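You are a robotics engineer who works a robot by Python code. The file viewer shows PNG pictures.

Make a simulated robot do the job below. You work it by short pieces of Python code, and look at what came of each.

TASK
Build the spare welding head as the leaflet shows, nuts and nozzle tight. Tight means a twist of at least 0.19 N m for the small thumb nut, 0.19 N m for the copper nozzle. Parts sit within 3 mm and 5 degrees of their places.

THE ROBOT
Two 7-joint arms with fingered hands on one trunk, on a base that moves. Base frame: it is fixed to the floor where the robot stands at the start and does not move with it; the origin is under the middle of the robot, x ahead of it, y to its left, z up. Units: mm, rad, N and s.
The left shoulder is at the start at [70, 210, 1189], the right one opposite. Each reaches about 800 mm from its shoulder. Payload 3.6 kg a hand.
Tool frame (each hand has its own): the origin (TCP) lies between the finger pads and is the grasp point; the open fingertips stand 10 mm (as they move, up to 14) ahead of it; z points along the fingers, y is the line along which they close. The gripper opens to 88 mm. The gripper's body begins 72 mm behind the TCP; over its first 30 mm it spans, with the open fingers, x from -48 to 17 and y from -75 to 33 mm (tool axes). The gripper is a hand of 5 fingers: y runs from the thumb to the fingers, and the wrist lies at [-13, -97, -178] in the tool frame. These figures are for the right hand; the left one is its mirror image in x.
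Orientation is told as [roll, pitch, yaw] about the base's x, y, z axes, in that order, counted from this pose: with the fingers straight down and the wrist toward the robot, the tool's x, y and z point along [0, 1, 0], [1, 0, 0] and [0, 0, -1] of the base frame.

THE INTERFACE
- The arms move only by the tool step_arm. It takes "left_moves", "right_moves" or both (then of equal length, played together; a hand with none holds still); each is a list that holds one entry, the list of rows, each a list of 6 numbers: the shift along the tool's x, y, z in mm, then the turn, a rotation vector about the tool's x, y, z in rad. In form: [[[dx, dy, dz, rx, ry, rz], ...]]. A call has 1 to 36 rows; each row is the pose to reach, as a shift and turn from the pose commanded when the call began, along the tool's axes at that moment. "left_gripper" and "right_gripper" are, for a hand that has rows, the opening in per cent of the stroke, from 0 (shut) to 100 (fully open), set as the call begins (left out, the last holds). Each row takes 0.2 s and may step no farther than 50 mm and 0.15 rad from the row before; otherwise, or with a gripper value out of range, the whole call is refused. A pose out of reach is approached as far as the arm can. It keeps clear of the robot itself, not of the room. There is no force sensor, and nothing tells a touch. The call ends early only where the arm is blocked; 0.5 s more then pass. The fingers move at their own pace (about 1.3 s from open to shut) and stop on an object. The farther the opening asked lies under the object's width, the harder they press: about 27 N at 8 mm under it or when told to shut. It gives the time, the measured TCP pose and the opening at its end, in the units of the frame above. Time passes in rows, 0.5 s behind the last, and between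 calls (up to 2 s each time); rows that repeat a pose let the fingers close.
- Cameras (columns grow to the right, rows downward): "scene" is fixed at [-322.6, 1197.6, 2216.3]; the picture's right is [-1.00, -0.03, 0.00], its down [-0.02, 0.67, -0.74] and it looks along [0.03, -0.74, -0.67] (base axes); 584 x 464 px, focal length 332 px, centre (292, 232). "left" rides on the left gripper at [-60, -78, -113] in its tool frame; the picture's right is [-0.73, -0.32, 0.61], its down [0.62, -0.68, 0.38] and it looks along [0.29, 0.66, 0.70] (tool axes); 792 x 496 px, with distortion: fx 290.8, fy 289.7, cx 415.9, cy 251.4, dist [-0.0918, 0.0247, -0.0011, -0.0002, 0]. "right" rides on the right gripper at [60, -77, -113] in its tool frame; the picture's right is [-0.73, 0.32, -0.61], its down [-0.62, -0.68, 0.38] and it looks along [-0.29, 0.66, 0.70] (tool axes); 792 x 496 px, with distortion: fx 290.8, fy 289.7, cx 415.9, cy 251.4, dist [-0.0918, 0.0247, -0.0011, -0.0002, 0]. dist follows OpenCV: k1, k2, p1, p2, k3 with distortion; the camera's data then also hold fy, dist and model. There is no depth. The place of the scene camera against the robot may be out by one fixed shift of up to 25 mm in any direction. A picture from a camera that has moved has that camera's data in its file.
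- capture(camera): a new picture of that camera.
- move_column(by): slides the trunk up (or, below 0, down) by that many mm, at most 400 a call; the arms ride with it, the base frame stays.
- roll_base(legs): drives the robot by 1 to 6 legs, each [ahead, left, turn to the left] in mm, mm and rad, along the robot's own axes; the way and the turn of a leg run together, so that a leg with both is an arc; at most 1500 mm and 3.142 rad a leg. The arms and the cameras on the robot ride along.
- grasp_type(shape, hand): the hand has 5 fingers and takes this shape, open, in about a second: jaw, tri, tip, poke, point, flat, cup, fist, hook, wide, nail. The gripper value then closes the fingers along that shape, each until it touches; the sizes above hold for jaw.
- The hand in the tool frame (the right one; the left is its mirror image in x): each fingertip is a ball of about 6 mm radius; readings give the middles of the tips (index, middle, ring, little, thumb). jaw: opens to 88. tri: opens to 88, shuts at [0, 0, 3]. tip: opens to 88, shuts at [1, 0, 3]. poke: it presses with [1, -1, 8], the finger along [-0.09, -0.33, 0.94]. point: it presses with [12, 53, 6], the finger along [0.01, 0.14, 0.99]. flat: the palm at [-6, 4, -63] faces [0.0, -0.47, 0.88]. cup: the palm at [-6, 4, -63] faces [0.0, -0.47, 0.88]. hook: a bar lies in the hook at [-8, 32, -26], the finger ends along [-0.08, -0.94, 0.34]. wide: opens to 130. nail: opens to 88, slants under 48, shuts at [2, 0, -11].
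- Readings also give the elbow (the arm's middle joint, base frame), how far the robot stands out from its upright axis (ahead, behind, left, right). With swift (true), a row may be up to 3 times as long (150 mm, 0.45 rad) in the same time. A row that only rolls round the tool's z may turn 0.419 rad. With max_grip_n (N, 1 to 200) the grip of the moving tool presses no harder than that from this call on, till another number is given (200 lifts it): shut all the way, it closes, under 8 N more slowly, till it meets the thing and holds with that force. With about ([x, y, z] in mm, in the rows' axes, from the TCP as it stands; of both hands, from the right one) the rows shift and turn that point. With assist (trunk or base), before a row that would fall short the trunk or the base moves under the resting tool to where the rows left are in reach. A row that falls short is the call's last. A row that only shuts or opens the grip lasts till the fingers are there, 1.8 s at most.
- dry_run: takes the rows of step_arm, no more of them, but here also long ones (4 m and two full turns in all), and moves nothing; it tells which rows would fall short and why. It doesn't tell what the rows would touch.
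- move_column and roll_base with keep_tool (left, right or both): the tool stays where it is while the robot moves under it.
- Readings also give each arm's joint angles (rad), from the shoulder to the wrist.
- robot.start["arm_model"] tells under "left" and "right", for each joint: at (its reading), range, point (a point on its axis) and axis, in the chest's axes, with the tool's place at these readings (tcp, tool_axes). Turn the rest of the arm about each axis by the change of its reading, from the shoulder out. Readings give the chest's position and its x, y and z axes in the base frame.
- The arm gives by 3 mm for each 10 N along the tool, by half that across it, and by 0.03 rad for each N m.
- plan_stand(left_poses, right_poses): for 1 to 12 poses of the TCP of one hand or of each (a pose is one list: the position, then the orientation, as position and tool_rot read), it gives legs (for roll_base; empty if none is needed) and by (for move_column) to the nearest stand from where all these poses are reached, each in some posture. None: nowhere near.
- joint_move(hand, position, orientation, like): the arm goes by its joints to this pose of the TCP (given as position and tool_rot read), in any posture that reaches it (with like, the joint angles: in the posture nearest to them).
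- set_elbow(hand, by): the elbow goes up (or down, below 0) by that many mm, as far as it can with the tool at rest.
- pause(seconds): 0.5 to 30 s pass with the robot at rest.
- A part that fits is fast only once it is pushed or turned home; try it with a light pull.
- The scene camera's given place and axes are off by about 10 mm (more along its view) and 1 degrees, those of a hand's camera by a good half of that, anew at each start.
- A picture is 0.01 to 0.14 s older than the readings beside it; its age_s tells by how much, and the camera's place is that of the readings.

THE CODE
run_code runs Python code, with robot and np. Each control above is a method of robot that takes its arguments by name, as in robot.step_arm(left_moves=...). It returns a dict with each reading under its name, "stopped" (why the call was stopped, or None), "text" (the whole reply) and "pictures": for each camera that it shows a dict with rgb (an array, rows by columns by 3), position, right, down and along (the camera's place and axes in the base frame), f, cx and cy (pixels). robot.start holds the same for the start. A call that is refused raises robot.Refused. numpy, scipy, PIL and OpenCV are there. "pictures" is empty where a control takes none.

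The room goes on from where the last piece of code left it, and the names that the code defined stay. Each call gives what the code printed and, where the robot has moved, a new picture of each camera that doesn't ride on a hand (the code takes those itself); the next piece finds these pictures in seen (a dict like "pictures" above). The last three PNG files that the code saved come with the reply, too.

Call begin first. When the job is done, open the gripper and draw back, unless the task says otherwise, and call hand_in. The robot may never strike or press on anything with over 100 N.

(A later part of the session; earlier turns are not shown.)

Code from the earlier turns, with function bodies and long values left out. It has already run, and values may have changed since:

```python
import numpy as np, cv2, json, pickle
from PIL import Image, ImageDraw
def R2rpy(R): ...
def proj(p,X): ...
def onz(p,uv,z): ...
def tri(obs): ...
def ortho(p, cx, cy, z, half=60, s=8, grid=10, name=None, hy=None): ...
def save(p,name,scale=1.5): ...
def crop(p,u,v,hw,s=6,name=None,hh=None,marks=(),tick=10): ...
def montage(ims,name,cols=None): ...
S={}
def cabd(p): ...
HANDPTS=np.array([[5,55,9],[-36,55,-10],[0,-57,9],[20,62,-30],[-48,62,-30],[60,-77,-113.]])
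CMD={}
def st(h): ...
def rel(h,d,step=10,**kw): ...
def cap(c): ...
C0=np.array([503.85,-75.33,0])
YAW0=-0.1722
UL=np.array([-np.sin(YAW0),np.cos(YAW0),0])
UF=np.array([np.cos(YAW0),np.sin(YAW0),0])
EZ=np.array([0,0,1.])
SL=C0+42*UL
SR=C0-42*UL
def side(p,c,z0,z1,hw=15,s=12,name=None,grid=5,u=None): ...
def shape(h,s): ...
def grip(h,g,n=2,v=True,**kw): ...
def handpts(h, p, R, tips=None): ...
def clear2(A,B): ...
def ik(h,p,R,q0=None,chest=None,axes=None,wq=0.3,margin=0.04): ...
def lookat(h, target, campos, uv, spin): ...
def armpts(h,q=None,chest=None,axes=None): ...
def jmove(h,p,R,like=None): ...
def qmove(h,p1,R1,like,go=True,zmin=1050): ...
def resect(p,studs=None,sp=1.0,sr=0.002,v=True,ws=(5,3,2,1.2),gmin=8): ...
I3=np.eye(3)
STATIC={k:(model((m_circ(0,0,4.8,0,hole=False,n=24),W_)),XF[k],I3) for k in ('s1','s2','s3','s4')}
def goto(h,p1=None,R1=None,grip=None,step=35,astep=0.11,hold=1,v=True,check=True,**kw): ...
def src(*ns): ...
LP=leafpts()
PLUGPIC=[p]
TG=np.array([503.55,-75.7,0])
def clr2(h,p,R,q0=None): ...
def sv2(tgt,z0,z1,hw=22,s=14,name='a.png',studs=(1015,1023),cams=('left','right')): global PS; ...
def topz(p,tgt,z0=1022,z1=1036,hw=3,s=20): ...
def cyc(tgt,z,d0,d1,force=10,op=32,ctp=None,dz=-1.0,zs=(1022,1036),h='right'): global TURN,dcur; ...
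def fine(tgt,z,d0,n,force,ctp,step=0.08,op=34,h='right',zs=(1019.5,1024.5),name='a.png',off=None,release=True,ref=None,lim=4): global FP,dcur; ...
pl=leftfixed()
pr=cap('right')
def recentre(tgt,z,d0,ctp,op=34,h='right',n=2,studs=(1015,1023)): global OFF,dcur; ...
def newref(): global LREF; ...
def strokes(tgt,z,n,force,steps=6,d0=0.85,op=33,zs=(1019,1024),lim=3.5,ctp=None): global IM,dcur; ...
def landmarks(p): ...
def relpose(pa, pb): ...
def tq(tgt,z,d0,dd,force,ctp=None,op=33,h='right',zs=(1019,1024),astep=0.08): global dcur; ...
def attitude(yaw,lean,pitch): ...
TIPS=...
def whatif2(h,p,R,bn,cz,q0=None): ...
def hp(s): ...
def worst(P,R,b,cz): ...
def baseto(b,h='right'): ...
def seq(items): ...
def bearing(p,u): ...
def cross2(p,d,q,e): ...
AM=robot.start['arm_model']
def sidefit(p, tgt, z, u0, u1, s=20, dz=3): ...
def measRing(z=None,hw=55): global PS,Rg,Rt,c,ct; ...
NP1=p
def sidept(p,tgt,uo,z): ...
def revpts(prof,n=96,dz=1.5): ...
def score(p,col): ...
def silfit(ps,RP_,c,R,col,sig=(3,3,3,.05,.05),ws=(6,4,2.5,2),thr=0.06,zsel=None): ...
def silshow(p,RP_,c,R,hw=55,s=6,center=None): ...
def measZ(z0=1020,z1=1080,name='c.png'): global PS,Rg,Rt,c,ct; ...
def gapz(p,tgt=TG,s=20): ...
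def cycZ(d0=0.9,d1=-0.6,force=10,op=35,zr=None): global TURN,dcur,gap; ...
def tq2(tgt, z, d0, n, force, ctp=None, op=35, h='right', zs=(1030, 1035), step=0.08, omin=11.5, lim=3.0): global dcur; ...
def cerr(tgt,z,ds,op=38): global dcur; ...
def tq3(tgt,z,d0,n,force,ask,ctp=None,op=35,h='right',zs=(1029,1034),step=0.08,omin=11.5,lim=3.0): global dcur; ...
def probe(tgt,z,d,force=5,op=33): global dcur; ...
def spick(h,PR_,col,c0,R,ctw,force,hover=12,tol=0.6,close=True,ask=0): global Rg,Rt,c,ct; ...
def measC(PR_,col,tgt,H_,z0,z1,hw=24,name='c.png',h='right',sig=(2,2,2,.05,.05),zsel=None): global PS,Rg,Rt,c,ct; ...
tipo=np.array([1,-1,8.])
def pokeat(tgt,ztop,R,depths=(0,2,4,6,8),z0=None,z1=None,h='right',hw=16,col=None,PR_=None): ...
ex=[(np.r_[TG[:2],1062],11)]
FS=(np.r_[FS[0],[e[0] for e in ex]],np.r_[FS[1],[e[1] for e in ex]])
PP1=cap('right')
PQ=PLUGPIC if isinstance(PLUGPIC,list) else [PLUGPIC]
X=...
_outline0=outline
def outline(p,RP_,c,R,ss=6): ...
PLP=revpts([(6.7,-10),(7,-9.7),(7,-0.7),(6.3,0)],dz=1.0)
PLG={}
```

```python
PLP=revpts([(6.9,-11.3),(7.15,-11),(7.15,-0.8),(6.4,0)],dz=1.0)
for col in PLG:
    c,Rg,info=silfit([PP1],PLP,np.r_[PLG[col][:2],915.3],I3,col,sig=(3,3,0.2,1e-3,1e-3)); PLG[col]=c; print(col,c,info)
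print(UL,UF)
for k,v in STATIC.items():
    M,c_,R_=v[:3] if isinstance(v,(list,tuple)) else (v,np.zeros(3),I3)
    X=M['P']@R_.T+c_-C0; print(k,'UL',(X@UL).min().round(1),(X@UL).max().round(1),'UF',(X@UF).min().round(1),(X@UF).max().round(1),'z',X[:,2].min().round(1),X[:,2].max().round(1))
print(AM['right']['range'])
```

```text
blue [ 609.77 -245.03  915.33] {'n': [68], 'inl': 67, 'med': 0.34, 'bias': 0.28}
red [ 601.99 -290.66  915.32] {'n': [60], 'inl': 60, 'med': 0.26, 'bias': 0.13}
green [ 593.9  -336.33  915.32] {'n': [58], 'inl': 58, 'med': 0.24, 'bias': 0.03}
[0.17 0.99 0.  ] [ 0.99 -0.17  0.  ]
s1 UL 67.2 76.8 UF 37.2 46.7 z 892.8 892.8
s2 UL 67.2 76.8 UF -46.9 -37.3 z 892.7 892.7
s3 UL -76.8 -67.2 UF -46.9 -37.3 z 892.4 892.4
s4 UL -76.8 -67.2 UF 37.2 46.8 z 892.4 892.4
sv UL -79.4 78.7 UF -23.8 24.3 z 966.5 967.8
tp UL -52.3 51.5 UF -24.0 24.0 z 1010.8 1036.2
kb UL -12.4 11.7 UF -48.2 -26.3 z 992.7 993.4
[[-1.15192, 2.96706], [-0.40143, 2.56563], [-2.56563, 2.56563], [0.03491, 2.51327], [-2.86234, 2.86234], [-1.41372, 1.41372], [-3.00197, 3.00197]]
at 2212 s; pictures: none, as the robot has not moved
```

```python
import datetime
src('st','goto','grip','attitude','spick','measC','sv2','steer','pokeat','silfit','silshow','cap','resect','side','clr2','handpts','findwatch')
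print(PLP, PLG)
```

```text
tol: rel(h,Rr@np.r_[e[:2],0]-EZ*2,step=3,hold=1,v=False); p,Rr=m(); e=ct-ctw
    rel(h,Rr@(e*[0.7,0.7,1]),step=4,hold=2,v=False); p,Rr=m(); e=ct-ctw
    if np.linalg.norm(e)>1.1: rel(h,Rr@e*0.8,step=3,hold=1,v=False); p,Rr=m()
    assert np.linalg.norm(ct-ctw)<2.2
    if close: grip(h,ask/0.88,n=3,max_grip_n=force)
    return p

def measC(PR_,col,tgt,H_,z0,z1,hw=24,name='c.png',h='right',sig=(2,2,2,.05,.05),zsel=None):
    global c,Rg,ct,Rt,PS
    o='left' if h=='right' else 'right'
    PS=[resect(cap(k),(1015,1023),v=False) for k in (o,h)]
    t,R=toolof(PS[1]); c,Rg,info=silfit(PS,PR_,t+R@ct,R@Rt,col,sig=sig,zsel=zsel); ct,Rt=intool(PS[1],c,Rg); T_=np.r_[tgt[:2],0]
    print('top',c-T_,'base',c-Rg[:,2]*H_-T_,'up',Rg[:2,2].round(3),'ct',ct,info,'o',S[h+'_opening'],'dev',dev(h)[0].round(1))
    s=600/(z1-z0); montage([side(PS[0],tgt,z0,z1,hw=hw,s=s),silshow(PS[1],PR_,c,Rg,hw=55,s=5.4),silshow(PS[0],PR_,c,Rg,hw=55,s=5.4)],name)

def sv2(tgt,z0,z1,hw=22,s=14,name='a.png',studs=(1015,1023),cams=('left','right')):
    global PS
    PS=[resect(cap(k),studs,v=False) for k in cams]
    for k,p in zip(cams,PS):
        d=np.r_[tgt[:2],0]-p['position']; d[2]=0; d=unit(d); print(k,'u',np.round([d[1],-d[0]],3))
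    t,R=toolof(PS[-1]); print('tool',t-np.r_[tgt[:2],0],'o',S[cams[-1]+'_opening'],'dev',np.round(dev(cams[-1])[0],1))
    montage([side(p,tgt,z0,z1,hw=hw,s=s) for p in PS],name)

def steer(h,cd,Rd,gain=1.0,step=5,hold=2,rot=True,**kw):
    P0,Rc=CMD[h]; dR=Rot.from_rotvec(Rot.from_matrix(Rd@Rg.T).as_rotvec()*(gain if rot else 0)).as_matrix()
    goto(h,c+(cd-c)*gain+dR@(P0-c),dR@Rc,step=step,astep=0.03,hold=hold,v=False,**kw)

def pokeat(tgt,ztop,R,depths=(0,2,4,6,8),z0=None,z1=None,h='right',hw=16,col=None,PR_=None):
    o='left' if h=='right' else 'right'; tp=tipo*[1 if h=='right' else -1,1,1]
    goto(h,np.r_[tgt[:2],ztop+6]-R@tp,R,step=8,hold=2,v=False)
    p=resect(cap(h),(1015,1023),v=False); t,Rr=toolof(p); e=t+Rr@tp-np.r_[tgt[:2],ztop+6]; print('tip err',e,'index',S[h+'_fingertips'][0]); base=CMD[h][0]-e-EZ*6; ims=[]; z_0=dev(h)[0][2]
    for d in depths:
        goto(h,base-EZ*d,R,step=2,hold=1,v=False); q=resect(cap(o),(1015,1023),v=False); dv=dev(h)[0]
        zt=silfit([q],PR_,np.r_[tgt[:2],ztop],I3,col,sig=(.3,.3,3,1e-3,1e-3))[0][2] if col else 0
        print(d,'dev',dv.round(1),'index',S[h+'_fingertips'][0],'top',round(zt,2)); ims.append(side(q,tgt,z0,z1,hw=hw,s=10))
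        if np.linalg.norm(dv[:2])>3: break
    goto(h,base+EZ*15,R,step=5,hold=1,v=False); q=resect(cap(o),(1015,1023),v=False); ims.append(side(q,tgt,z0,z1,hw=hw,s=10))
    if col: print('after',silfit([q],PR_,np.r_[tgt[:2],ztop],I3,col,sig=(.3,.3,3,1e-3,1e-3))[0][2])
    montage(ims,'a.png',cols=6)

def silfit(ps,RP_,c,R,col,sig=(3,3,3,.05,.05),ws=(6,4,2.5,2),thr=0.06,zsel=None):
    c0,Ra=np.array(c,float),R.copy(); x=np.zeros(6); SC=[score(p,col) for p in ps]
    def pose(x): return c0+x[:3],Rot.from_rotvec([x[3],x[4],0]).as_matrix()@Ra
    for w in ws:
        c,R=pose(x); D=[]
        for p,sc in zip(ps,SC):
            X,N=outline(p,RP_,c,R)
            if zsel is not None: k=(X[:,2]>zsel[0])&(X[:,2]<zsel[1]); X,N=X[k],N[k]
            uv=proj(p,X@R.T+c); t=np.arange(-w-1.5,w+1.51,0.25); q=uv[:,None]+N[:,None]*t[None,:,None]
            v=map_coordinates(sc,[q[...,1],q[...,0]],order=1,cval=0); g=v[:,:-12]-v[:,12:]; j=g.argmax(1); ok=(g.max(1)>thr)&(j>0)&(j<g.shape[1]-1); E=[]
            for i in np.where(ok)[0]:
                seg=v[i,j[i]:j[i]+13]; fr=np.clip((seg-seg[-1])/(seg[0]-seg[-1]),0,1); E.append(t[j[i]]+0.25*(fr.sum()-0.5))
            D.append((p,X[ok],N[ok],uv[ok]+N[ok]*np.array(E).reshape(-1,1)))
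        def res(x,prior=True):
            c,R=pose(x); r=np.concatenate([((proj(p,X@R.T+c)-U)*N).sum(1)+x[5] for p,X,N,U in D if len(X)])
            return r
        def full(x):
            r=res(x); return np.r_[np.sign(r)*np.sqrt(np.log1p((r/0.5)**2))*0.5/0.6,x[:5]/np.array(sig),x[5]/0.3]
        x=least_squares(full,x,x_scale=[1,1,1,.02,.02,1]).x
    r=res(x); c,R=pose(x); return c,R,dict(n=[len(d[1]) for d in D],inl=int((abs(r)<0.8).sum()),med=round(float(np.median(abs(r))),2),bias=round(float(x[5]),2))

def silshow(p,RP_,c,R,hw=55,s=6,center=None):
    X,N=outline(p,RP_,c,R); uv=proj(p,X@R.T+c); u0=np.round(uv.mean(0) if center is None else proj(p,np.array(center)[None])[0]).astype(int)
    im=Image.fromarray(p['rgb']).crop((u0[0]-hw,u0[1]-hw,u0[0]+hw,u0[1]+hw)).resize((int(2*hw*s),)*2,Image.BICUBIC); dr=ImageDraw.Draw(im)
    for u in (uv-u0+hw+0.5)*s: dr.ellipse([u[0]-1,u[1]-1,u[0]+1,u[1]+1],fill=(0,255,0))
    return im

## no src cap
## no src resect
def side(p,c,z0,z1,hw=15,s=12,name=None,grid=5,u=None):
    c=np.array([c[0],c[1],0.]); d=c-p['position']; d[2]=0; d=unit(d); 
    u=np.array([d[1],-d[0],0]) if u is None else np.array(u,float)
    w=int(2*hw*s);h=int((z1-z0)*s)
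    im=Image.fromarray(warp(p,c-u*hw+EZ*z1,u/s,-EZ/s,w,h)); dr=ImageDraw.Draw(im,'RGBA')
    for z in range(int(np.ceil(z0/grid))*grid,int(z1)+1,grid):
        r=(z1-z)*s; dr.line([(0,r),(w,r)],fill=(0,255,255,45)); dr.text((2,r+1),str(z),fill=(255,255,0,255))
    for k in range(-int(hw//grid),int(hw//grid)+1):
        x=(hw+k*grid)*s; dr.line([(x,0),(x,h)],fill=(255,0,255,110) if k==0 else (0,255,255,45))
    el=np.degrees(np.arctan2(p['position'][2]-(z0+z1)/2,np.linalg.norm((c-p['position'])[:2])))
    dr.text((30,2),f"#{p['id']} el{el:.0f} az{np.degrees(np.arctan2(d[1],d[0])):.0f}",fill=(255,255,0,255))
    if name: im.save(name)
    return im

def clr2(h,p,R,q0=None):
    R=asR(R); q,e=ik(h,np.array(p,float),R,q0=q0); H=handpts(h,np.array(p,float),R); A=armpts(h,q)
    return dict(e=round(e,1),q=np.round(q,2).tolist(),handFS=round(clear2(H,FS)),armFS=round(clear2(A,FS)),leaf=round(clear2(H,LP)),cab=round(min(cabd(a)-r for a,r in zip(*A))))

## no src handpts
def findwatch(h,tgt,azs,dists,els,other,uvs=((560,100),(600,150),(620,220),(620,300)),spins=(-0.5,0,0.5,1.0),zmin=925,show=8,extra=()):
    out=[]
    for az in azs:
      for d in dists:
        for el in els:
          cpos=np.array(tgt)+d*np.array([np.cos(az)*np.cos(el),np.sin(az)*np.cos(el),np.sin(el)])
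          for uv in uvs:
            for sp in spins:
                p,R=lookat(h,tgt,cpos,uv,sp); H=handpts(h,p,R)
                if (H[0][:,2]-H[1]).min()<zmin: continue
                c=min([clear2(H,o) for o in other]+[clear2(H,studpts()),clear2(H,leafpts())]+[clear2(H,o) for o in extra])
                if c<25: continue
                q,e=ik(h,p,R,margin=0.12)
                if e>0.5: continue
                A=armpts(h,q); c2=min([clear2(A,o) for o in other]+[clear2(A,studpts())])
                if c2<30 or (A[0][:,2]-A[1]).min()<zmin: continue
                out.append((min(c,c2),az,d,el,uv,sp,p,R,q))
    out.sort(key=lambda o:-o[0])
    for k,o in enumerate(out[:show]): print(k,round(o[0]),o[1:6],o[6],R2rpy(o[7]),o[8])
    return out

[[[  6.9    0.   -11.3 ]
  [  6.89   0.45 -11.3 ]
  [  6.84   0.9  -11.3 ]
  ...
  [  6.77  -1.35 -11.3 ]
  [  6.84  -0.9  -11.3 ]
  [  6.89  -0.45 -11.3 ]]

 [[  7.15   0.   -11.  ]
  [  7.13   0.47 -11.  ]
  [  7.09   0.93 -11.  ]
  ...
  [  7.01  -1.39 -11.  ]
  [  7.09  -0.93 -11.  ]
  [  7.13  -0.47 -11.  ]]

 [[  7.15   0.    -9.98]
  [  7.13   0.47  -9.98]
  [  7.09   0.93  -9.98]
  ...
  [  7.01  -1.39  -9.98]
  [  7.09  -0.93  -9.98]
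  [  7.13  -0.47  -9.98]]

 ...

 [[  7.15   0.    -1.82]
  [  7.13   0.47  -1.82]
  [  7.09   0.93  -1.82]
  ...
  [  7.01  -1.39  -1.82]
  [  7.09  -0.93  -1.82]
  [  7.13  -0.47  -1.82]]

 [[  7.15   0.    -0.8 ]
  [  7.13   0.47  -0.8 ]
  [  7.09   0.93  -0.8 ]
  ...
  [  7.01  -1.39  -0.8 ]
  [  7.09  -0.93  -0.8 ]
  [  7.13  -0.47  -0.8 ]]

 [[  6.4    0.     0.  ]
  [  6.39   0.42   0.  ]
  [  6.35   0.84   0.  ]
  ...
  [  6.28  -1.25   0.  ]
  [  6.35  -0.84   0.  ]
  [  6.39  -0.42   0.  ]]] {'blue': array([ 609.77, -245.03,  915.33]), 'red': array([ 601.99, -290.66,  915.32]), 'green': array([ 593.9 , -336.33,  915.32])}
at 2212 s; pictures: none, as the robot has not moved
```

```python
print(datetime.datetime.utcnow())
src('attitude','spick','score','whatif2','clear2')
import inspect
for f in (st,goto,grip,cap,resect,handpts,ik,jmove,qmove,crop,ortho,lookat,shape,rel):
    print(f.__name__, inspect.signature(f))
print(TIPS['tip'])
st()
pl=cap('left');pr=cap('right')
montage([Image.fromarray(pl['rgb']),Image.fromarray(pr['rgb'])],'a.png')
```

```text
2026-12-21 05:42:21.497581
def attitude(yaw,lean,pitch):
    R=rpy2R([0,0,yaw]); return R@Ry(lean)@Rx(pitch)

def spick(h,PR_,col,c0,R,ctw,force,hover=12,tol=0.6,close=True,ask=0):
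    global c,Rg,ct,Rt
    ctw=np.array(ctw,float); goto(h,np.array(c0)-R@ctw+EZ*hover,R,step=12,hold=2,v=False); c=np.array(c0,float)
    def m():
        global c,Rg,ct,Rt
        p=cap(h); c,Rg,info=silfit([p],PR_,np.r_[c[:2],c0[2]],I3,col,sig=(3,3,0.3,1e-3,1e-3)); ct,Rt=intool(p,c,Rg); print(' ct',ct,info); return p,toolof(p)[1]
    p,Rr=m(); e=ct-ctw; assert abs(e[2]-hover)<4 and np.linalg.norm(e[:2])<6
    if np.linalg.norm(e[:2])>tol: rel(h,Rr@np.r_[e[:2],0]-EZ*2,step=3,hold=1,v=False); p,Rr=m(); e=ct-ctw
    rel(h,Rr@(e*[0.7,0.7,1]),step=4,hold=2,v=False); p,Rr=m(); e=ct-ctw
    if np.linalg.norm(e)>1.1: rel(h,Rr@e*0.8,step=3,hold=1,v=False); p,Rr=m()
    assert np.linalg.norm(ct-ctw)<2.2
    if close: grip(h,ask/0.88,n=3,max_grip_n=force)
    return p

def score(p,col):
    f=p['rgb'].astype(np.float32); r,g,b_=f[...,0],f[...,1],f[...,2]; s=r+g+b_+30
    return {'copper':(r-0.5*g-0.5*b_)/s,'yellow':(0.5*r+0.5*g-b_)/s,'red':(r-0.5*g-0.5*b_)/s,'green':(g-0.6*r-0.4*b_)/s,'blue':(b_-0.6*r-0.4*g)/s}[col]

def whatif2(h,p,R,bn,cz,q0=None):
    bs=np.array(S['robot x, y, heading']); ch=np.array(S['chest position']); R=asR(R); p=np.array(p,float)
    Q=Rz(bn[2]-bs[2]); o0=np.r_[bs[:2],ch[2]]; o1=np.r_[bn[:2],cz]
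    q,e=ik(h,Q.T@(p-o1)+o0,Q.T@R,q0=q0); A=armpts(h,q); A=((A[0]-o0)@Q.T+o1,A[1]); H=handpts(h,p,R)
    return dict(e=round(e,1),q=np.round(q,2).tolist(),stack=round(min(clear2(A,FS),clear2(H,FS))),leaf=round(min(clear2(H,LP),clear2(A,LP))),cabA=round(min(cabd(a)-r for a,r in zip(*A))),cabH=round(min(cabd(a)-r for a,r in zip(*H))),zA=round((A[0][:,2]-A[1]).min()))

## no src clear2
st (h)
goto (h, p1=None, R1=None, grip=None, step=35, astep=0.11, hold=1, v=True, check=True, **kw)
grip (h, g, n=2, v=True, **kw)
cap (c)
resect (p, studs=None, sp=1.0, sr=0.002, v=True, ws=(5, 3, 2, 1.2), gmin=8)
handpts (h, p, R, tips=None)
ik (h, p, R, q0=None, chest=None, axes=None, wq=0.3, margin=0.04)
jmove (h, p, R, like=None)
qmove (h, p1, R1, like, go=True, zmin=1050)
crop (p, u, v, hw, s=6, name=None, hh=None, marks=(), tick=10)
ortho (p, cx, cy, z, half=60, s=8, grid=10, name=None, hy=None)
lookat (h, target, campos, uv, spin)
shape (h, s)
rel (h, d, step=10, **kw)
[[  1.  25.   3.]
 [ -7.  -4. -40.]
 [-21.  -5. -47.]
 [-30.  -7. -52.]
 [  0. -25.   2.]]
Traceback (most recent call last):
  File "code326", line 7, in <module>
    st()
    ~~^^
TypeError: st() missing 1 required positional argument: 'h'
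at 2212 s; pictures: none, as the robot has not moved
```

```python
st('right');st('left')
pl=cap('left');pr=cap('right')
montage([Image.fromarray(pl['rgb']),Image.fromarray(pr['rgb'])],'a.png')
ps=cap('scene'); Image.fromarray(ps['rgb']).resize((1168,928),Image.BICUBIC).save('b.png')
print(S['right_fingertips'], AM['right'].keys() if isinstance(AM,dict) else None)
```

```text
[[-0.4, 18.9, 3.2], [-7.3, -2.9, -38.9], [-20.6, -6.2, -45.9], [-31.3, -6.5, -51.8], [0.5, -20.9, 2.1]] dict_keys(['at', 'range', 'point', 'axis', 'slides', 'tcp', 'tool_axes'])
at 2212 s; pictures: a.png, b.png
```

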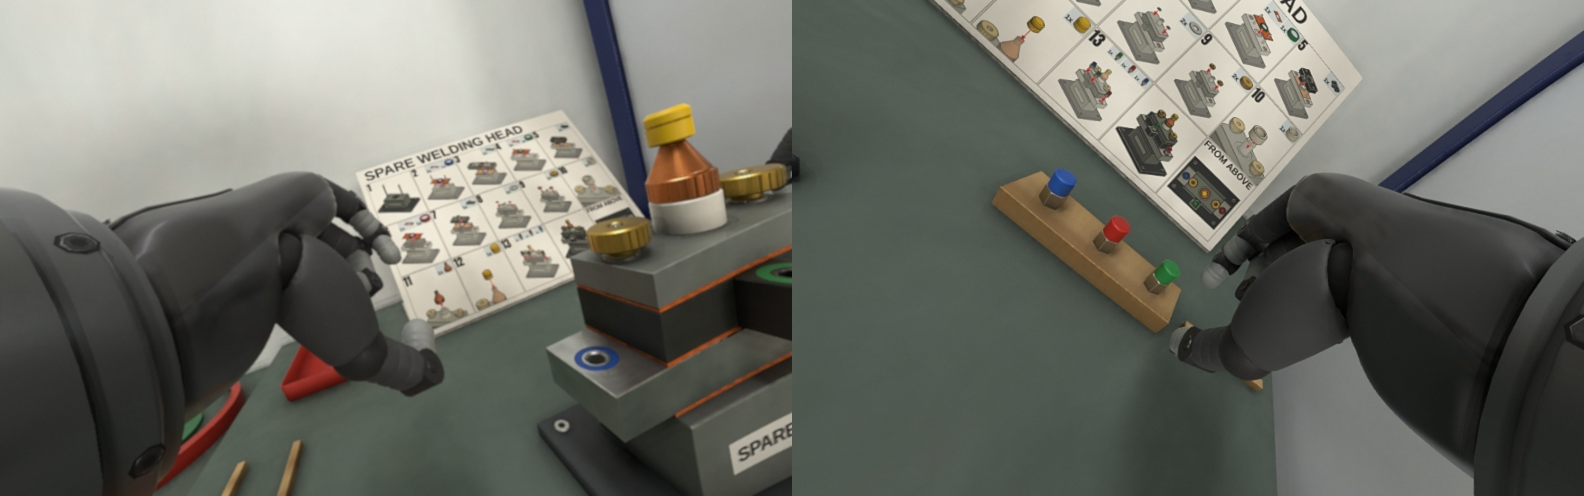

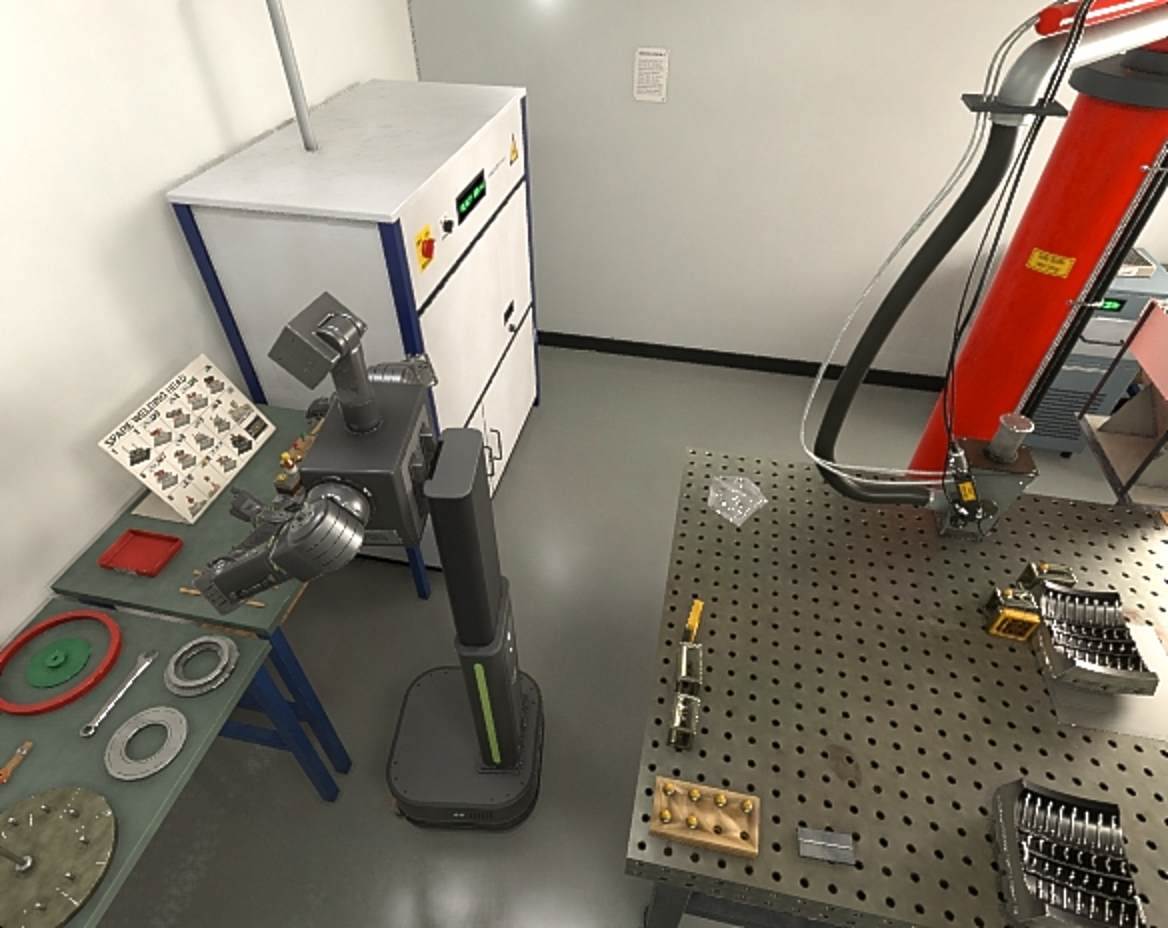

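```python
im=Image.fromarray(pr['rgb'])
a=im.crop((230,150,410,310)).resize((900,800),Image.BICUBIC)
b=im.crop((260,20,470,250)).resize((840,920),Image.BICUBIC)
montage([a,b],'a.png')
print(st('right'))
import glob,os
print(sorted(glob.glob('*.png'),key=os.path.getmtime)[-30:])
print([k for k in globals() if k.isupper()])
```

```text
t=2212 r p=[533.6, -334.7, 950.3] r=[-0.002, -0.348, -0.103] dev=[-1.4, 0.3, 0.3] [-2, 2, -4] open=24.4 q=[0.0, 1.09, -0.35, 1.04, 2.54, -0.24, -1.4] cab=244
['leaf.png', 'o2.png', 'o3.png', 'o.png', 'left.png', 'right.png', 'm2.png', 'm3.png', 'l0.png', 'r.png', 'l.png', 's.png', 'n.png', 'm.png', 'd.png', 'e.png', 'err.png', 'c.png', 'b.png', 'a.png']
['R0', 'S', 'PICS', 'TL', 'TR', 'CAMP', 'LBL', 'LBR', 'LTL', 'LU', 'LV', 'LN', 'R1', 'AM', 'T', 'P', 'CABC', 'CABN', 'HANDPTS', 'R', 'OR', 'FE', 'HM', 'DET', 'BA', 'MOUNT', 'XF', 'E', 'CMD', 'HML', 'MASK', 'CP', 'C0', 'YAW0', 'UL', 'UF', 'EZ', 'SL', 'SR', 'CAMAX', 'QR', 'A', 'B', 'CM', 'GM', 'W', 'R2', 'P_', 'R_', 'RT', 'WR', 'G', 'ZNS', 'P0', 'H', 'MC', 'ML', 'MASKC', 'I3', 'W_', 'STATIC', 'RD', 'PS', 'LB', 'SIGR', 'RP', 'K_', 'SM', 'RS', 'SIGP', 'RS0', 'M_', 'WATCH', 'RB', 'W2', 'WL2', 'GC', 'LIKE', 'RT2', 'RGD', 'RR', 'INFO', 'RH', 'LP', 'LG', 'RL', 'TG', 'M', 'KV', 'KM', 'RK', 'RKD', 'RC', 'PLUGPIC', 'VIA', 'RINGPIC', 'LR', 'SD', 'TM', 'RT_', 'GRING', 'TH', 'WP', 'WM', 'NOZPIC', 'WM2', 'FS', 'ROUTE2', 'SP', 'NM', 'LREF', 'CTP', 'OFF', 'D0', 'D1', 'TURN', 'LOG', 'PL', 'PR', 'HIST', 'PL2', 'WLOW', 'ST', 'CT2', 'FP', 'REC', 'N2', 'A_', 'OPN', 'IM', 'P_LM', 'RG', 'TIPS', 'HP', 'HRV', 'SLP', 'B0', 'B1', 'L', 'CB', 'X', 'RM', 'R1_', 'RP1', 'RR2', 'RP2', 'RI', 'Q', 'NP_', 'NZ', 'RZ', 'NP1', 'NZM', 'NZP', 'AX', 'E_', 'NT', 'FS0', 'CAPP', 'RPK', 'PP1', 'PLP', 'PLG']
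at 2212 s; pictures: a.png
```

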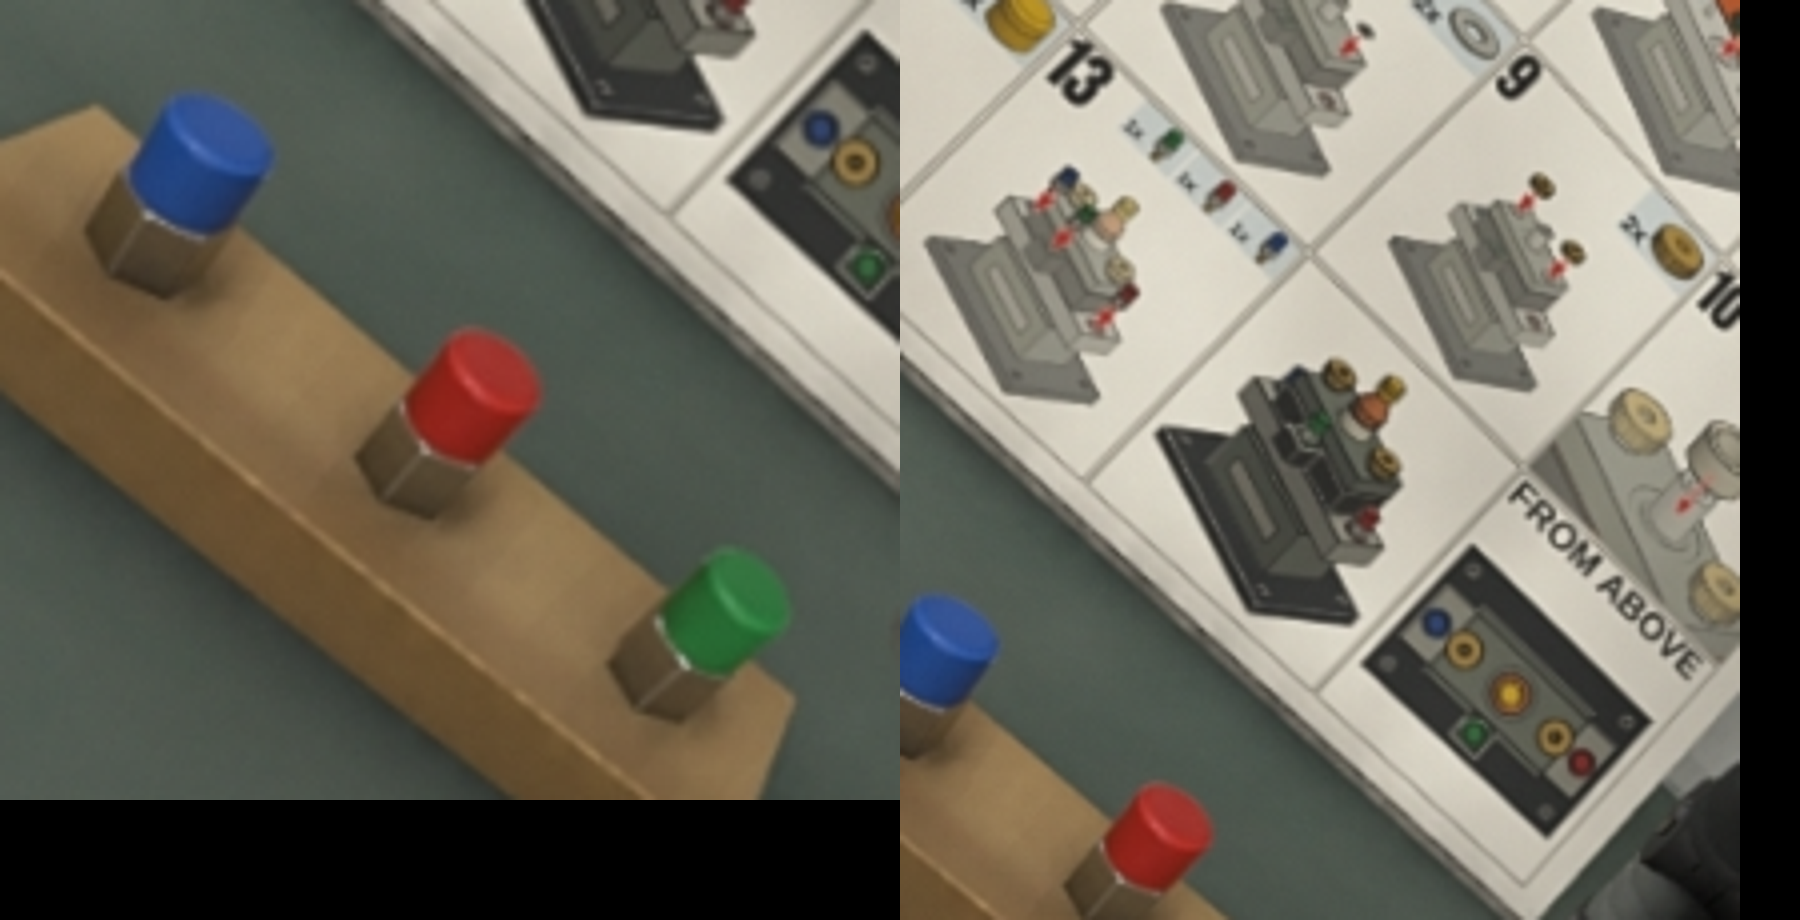

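```python
Hh=handpts('right',np.zeros(3),I3,tips=TIPS['tip'])
print(np.c_[Hh[0],Hh[1]].round(0))
print(HANDPTS if len(HANDPTS)<40 else len(HANDPTS))
print(R2rpy(CMD['right'][1]), tipo)
```

```text
[[   1.   25.    3.    7.]
 [   8.   27.  -56.   12.]
 [   4.   40.  -22.    9.]
 [   3.   32.  -10.    8.]
 [   6.   34.  -39.    9.]
 [   8.    0.  -76.   14.]
 [   3.  -28.  -96.   18.]
 [  -7.   -4.  -40.    7.]
 [  -7.   27.  -56.   12.]
 [  -7.   22.  -24.    9.]
 [  -7.    9.  -32.    8.]
 [  -7.   24.  -40.    9.]
 [  -7.    0.  -76.   14.]
 [  -9.  -28.  -96.   18.]
 [ -21.   -5.  -47.    7.]
 [ -22.   27.  -56.   12.]
 [ -22.   22.  -24.    9.]
 [ -22.    8.  -36.    8.]
 [ -22.   24.  -40.    9.]
 [ -22.    0.  -76.   14.]
 [ -21.  -28.  -96.   18.]
 [ -30.   -7.  -52.    7.]
 [ -36.   27.  -56.   12.]
 [ -36.   22.  -24.    9.]
 [ -33.    8.  -38.    8.]
 [ -36.   24.  -40.    9.]
 [ -36.    0.  -76.   14.]
 [ -32.  -28.  -96.   18.]
 [   0.  -25.    2.    7.]
 [   5.  -22.  -65.   16.]
 [   2.  -36.  -26.   12.]
 [   1.  -35.   -9.    9.]
 [ -13.  -58. -126.   44.]
 [ -13.  -97. -178.   58.]
 [  60.  -82. -120.   24.]]
[[   5.   55.    9.]
 [ -36.   55.  -10.]
 [   0.  -57.    9.]
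 [  20.   62.  -30.]
 [ -48.   62.  -30.]
 [  60.  -77. -113.]]
[ 0.   -0.35 -0.1 ] [ 1. -1.  8.]
at 2212 s; pictures: none, as the robot has not moved
```

```python
PORT={'green':C0-36*UF+EZ*993,'red':C0-67*UL+EZ*967.1,'blue':C0+67*UL+EZ*967.1}
PLACED=[]
def sdbox(q,lo,hi):
    d=np.maximum(np.array(lo)-q,q-np.array(hi)); return np.linalg.norm(np.maximum(d,0),axis=1)+np.minimum(d.max(1),0)
def sdcyl(P_,c,r,z0,z1):
    d=np.c_[np.linalg.norm(P_[:,:2]-c[:2],axis=1)-r,np.maximum(z0-P_[:,2],P_[:,2]-z1)]; return np.linalg.norm(np.maximum(d,0),axis=1)+np.minimum(d.max(1),0)
def stackd(Hs,det=False):
    P_,r=Hs; q=np.c_[(P_-C0)@UF,(P_-C0)@UL,P_[:,2]]
    D={'silver':sdbox(q,[-24,-79.5,945],[24,79,967.1]),'block':sdbox(q,[-24,-52,880],[24,52,1011.3]),'boss':sdbox(q,[-48,-12,968],[-24,12,993]),
       'nutL':sdcyl(P_,np.array(SL),13,1011,1027),'nutR':sdcyl(P_,np.array(SR),13,1011,1027),'noz':sdcyl(P_,C0,14.5,1011,1042),'cap':sdcyl(P_,C0,10,1040,1069.5)}
    for k in PLACED: D[k]=sdcyl(P_,PORT[k],8.3,PORT[k][2],PORT[k][2]+23.5)
    b=min(((v-r).min(),k,int((v-r).argmin())) for k,v in D.items())
    return (round(b[0],1),b[1],b[2]) if det else b[0]
def tipsat(o): 
    T_=TIPS['tip'].copy(); T_[0,1]=o/2+6; T_[4,1]=-o/2-6; return T_
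print(SL,SR,(np.r_[SL[:2],0]-C0)@UL,(np.r_[SR[:2],0]-C0)@UL)
qn=np.array([1.3,1.45,-1.8,2.05,0.8,-0.5,0.7])
def benchd(Hs,skip):
    P_,r=Hs; d=[(P_[:,2]-880-r).min()]
    cb=PLG['red']*[1,1,0]; q=np.c_[(P_-cb)@UF,(P_-cb)@UL,P_[:,2]]; d.append((sdbox(q,[-16,-72,880],[16,72,892])-r).min())
    for k in PLG:
        if k not in skip: d.append((sdcyl(P_,PLG[k],8.3,892,915.4)-r).min())
    return min(d)
def evalp(h,top,R,q0,skip=None,o=22):
    p=top-EZ*6-R@[0,0,2.6]; Hs=handpts(h,p,R,tips=tipsat(o)); q,e=ik(h,p,R,q0=q0,margin=0.1); A=armpts(h,q)
    return dict(e=round(e,1),q=np.round(q,2).tolist(),st=stackd(Hs,True) if skip is None else round(benchd(Hs,skip),1),arm=round(stackd(A)),leaf=round(min(clear2(Hs,LP),clear2(A,LP))),cab=round(min(cabd(a)-r for a,r in zip(*A))))
for yw in (np.pi/2,-np.pi/2):
  for lean in ((-0.4,-0.55,-0.7,-0.85) if yw>0 else (0,0.3,0.6)):
    for pit in (0,-0.2):
        R=attitude(YAW0+yw,lean,pit); print(round(yw,2),lean,pit,evalp('right',PORT['green']+EZ*23,R,qn))
```

```text
[511.05 -33.95   0.  ] [ 496.65 -116.71    0.  ] 42.00000000000001 -42.00000000000001
1.57 -0.4 0 {'e': 0.0, 'q': [1.47, 1.46, -2.18, 1.9, 2.19, -0.33, -1.77], 'st': (np.float64(3.9), 'noz', 23), 'arm': 63, 'leaf': 306, 'cab': 143}
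1.57 -0.4 -0.2 {'e': 0.0, 'q': [1.39, 1.44, -2.15, 1.75, -0.28, 0.51, 0.69], 'st': (np.float64(2.9), 'cap', 23), 'arm': 67, 'leaf': 309, 'cab': 145}
1.57 -0.55 0 {'e': 0.0, 'q': [1.68, 1.48, -2.47, 1.95, -0.62, 0.14, 0.92], 'st': (np.float64(5.3), 'block', 28), 'arm': 71, 'leaf': 311, 'cab': 140}
1.57 -0.55 -0.2 {'e': 0.0, 'q': [1.24, 1.48, -2.04, 1.8, -0.08, 0.44, 0.36], 'st': (np.float64(3.5), 'block', 28), 'arm': 74, 'leaf': 308, 'cab': 140}
1.57 -0.7 0 {'e': 0.0, 'q': [0.94, 1.52, -1.76, 1.99, 0.47, 0.08, -0.33], 'st': (np.float64(5.4), 'block', 28), 'arm': 80, 'leaf': 311, 'cab': 136}
1.57 -0.7 -0.2 {'e': 0.0, 'q': [1.1, 1.5, -1.95, 1.83, 0.25, 0.41, -0.1], 'st': (np.float64(3.2), 'block', 28), 'arm': 80, 'leaf': 308, 'cab': 138}
1.57 -0.85 0 {'e': 0.0, 'q': [0.18, 1.51, -1.06, 1.99, 1.28, 0.2, -1.29], 'st': (np.float64(5.4), 'block', 0), 'arm': 89, 'leaf': 311, 'cab': 134}
1.57 -0.85 -0.2 {'e': 0.0, 'q': [0.98, 1.49, -1.91, 1.84, 0.58, 0.46, -0.57], 'st': (np.float64(2.9), 'block', 28), 'arm': 83, 'leaf': 308, 'cab': 138}
-1.57 0 0 {'e': 24.4, 'q': [1.72, 0.82, -2.47, 1.88, 1.24, -1.31, 2.9], 'st': (np.float64(4.0), 'block', 0), 'arm': 40, 'leaf': 299, 'cab': 259}
-1.57 0 -0.2 {'e': 59.8, 'q': [1.68, 0.76, -2.47, 1.81, 1.24, -1.31, 2.9], 'st': (np.float64(2.5), 'block', 31), 'arm': 28, 'leaf': 290, 'cab': 274}
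-1.57 0.3 0 {'e': 53.5, 'q': [1.68, 1.02, -2.38, 1.99, 0.95, -1.31, 2.9], 'st': (np.float64(3.9), 'block', 0), 'arm': 45, 'leaf': 310, 'cab': 214}
-1.57 0.3 -0.2 {'e': 79.6, 'q': [1.71, 0.85, -2.47, 1.87, 1.1, -1.31, 2.9], 'st': (np.float64(4.1), 'block', 31), 'arm': 30, 'leaf': 309, 'cab': 252}
-1.57 0.6 0 {'e': 69.2, 'q': [0.02, 1.22, -0.74, 2.16, 0.07, -1.31, 2.9], 'st': (np.float64(3.9), 'block', 0), 'arm': 75, 'leaf': 310, 'cab': 158}
-1.57 0.6 -0.2 {'e': 0.0, 'q': [-0.17, -0.25, 0.1, 2.03, -1.1, -1.31, 1.82], 'st': (np.float64(3.4), 'block', 28), 'arm': 82, 'leaf': 308, 'cab': 474}
at 2212 s; pictures: none, as the robot has not moved
```

```python
qg=np.array([0.94, 1.52, -1.76, 1.99, 0.47, 0.08, -0.33])
for lean in (-0.55,-0.7):
  for dy in (90,30,-30):
    R=attitude(YAW0+np.radians(dy),lean,0); p=PLG['green']-EZ*6-R@[0,0,2.6]
    print(lean,dy,evalp('right',PLG['green'],R,qg,skip=['green'],o=26),round(stackd(handpts('right',p,R,tips=tipsat(26)))))
print('red')
for lean in (0,0.2,0.35,0.5):
  for dy in (0,):
    R=attitude(YAW0+np.radians(dy),lean,0); print(lean,dy,evalp('right',PORT['red']+EZ*23,R,qn)); print('   pick',evalp('right',PLG['red'],R,qn,skip=['green','red'],o=26))
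print('blue')
for lean in (-0.55,-0.7,-0.85,-1.0):
    R=attitude(YAW0,lean,0); print(lean,evalp('right',PORT['blue']+EZ*23,R,qg)); print('   pick',evalp('right',PLG['blue'],R,qg,skip=['green','red','blue'],o=26),round(stackd(handpts('right',PLG['blue']-EZ*3,R,tips=tipsat(26)))))
```

```text
-0.55 90 {'e': 55.8, 'q': [0.87, 0.84, -1.75, 0.19, -0.01, 1.03, 0.3], 'st': np.float64(4.5), 'arm': 147, 'leaf': 115, 'cab': 98} 141
-0.55 30 {'e': 0.0, 'q': [0.97, 0.96, -1.94, 0.69, 0.81, 0.13, 0.37], 'st': np.float64(9.5), 'arm': 106, 'leaf': 99, 'cab': 163} 81
-0.55 -30 {'e': 4.3, 'q': [0.95, 0.55, -1.59, 0.19, 0.76, -0.68, 0.84], 'st': np.float64(9.5), 'arm': 49, 'leaf': 83, 'cab': 227} 55
-0.7 90 {'e': 50.4, 'q': [0.83, 0.84, -1.84, 0.19, 0.25, 1.02, 0.12], 'st': np.float64(4.8), 'arm': 145, 'leaf': 118, 'cab': 94} 138
-0.7 30 {'e': 0.0, 'q': [0.54, 0.95, -1.0, 0.8, 0.47, -0.09, 0.03], 'st': np.float64(9.4), 'arm': 87, 'leaf': 99, 'cab': 178} 71
-0.7 -30 {'e': 13.1, 'q': [0.92, 0.51, -1.44, 0.19, 0.48, -0.78, 0.87], 'st': np.float64(7.7), 'arm': 34, 'leaf': 81, 'cab': 243} 45
red
0 0 {'e': 0.0, 'q': [1.08, 1.42, -1.8, 1.9, 0.38, -0.61, 1.4], 'st': (np.float64(2.6), 'block', 30), 'arm': 53, 'leaf': 243, 'cab': 147}
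   pick {'e': 0.0, 'q': [0.85, 0.92, -1.43, 0.62, 2.06, -0.35, -0.5], 'st': np.float64(10.2), 'arm': 105, 'leaf': 89, 'cab': 173}
0.2 0 {'e': 0.0, 'q': [1.04, 1.46, -1.78, 1.82, 0.5, -0.34, 1.38], 'st': (np.float64(6.9), 'block', 0), 'arm': 66, 'leaf': 244, 'cab': 142}
   pick {'e': 5.6, 'q': [0.95, 0.74, -2.19, 0.19, 0.3, 0.63, 2.02], 'st': np.float64(10.4), 'arm': 122, 'leaf': 89, 'cab': 142}
0.35 0 {'e': 0.0, 'q': [1.0, 1.47, -1.76, 1.74, 0.76, -0.14, 1.2], 'st': (np.float64(6.9), 'block', 0), 'arm': 71, 'leaf': 243, 'cab': 141}
   pick {'e': 19.1, 'q': [0.95, 0.75, -2.46, 0.19, 0.7, 0.73, 1.98], 'st': np.float64(10.5), 'arm': 126, 'leaf': 89, 'cab': 130}
0.5 0 {'e': 0.0, 'q': [1.46, 1.43, -2.33, 1.65, 0.69, 0.12, 1.42], 'st': (np.float64(6.9), 'block', 0), 'arm': 76, 'leaf': 243, 'cab': 146}
   pick {'e': 33.1, 'q': [0.9, 0.78, -2.19, 0.19, 0.54, 0.79, 2.01], 'st': np.float64(10.7), 'arm': 130, 'leaf': 89, 'cab': 120}
blue
-0.55 {'e': 13.4, 'q': [1.59, 0.61, -2.47, 1.91, 0.59, -1.31, 1.76], 'st': (np.float64(1.5), 'nutL', 23), 'arm': 65, 'leaf': 241, 'cab': 316}
   pick {'e': 0.0, 'q': [0.8, 0.88, -1.38, 1.04, 0.27, -0.76, 0.91], 'st': np.float64(9.7), 'arm': -3, 'leaf': 87, 'cab': 244} -4
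-0.7 {'e': 32.5, 'q': [1.59, 0.55, -2.47, 1.83, 0.68, -1.31, 1.65], 'st': (np.float64(4.4), 'nutL', 23), 'arm': 62, 'leaf': 240, 'cab': 333}
   pick {'e': 0.0, 'q': [0.81, 0.82, -1.43, 1.01, 0.15, -0.87, 0.94], 'st': np.float64(9.6), 'arm': -18, 'leaf': 86, 'cab': 258} -20
-0.85 {'e': 52.2, 'q': [1.57, 0.5, -2.47, 1.75, 0.75, -1.31, 1.55], 'st': (np.float64(8.4), 'block', 0), 'arm': 60, 'leaf': 238, 'cab': 348}
   pick {'e': 0.0, 'q': [0.82, 0.75, -1.48, 0.95, 0.06, -0.98, 0.96], 'st': np.float64(9.6), 'arm': -27, 'leaf': 84, 'cab': 277} -29
-1.0 {'e': 0.0, 'q': [-0.0, -0.09, -0.22, 1.69, -1.15, -1.31, 0.09], 'st': (np.float64(8.2), 'block', 0), 'arm': 89, 'leaf': 237, 'cab': 469}
   pick {'e': 0.0, 'q': [0.83, 0.66, -1.56, 0.85, -0.01, -1.06, 0.97], 'st': np.float64(9.5), 'arm': -45, 'leaf': 83, 'cab': 300} -43
at 2212 s; pictures: none, as the robot has not moved
```

```python
print(rel('right',np.array([-15,0,70.]),step=25))
RGP=attitude(YAW0+np.radians(30),-0.65,0); RGL=attitude(YAW0+np.radians(90),-0.65,0)
qp=np.array([0.6,0.95,-1.1,0.9,0.5,-0.09,0.03])
ph=PLG['green']+np.array([-20,0,90.])
print(evalp('right',ph,RGP,qp,skip=['green']))
print(qmove('right',ph,RGP,qp,go=False,zmin=930))
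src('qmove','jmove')
```

```text
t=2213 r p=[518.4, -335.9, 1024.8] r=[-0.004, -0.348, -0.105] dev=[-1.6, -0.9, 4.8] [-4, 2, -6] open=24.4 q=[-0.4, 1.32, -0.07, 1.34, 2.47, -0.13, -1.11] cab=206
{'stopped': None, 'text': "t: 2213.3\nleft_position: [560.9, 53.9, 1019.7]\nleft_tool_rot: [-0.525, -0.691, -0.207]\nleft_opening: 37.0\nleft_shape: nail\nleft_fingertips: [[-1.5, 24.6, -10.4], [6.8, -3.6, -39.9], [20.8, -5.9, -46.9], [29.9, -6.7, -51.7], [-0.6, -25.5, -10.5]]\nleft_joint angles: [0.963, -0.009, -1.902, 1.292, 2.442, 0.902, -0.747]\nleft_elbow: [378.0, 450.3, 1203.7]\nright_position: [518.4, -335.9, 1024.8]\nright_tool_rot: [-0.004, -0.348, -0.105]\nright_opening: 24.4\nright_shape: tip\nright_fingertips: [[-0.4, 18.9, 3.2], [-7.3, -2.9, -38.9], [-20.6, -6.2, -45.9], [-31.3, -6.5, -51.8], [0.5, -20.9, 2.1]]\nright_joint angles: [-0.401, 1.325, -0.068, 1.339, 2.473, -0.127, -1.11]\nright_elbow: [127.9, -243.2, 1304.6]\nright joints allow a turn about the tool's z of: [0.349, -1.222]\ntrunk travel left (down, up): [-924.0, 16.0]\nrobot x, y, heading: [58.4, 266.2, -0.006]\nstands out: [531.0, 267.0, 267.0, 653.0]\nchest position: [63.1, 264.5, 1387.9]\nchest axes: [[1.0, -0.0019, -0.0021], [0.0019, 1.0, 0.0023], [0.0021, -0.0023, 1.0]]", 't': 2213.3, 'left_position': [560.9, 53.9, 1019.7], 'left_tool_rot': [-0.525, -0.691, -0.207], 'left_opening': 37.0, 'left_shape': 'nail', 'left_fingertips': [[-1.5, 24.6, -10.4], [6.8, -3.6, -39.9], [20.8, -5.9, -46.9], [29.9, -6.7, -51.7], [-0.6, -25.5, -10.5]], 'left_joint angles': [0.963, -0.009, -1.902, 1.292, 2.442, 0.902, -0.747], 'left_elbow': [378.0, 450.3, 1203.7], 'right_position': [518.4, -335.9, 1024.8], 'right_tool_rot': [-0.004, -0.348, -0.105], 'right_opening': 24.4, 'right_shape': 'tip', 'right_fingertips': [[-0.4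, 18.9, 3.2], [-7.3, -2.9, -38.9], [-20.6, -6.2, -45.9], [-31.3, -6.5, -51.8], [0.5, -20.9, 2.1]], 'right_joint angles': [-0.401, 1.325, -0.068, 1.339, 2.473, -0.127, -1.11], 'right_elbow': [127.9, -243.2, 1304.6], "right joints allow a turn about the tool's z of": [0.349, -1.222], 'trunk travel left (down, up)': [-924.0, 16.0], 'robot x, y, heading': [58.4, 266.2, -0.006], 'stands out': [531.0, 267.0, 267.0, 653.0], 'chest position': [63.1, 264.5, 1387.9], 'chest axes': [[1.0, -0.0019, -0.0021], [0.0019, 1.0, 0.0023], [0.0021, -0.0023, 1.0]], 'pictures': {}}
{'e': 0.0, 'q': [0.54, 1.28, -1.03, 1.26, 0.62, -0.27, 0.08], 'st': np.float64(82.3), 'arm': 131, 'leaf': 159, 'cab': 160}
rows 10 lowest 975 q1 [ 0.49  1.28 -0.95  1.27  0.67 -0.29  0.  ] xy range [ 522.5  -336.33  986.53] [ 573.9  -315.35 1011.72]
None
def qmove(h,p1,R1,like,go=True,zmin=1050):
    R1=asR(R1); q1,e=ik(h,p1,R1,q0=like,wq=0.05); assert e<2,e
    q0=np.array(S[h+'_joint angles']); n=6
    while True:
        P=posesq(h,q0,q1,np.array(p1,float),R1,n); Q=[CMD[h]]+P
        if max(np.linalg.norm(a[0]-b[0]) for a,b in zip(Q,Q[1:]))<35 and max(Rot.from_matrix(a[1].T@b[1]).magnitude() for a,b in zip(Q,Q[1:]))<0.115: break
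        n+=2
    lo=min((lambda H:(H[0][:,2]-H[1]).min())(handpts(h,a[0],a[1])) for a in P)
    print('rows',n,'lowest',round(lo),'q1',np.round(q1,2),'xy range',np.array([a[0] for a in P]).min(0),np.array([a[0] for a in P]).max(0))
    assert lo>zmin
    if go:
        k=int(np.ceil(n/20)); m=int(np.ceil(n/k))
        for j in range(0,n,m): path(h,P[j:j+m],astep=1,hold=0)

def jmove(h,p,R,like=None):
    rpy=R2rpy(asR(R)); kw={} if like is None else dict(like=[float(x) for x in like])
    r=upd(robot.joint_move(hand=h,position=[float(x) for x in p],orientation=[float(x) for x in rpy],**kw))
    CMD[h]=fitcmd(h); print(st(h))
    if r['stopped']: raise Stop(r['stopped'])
at 2213 s; pictures: scene
```

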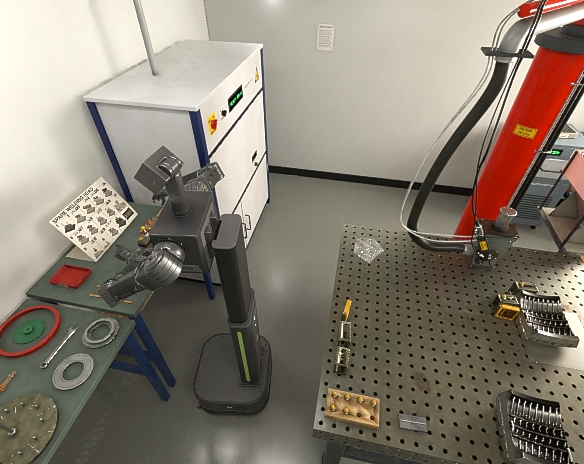

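```python
jmove('right',ph,RGP,like=[0.49,1.28,-0.95,1.27,0.67,-0.29,0.])
goto('right',PLG['green']+np.array([0,0,40.]),RGP,grip=30,step=20,hold=2)
p=cap('right'); c,Rg,info=silfit([p],PLP,PLG['green'],I3,'green',sig=(3,3,0.3,1e-3,1e-3)); print(c,info,S['right_fingertips'])
montage([Image.fromarray(p['rgb']),silshow(p,PLP,c,Rg,hw=55,s=4.5)],'a.png')
```

```text
right cmd-meas [ 2.08  1.97 -0.56] [ 0.02 -5.99  1.44] rms 0.48400294613575634
t=2216 r p=[572.1, -338.3, 1005.9] r=[-0.651, 0.001, 0.352] dev=[-2.1, -2.0, 0.6] [0, 6, -1] open=24.4 q=[0.47, 1.29, -0.93, 1.28, 0.66, -0.29, 0.02] cab=229
t=2217 r p=[593.2, -336.5, 956.7] r=[-0.649, -0.001, 0.352] dev=[-0.7, -0.2, 1.4] [1, -1, 1] open=24.4 q=[0.56, 1.11, -1.03, 1.03, 0.73, -0.2, -0.12] cab=258
[ 594.9  -337.84  915.39] {'n': [74], 'inl': 73, 'med': 0.21, 'bias': 0.17} [[-0.4, 18.9, 3.2], [-7.3, -2.9, -38.9], [-20.6, -6.2, -45.9], [-31.3, -6.5, -51.8], [0.5, -20.9, 2.1]]
at 2217 s; pictures: scene, a.png
```

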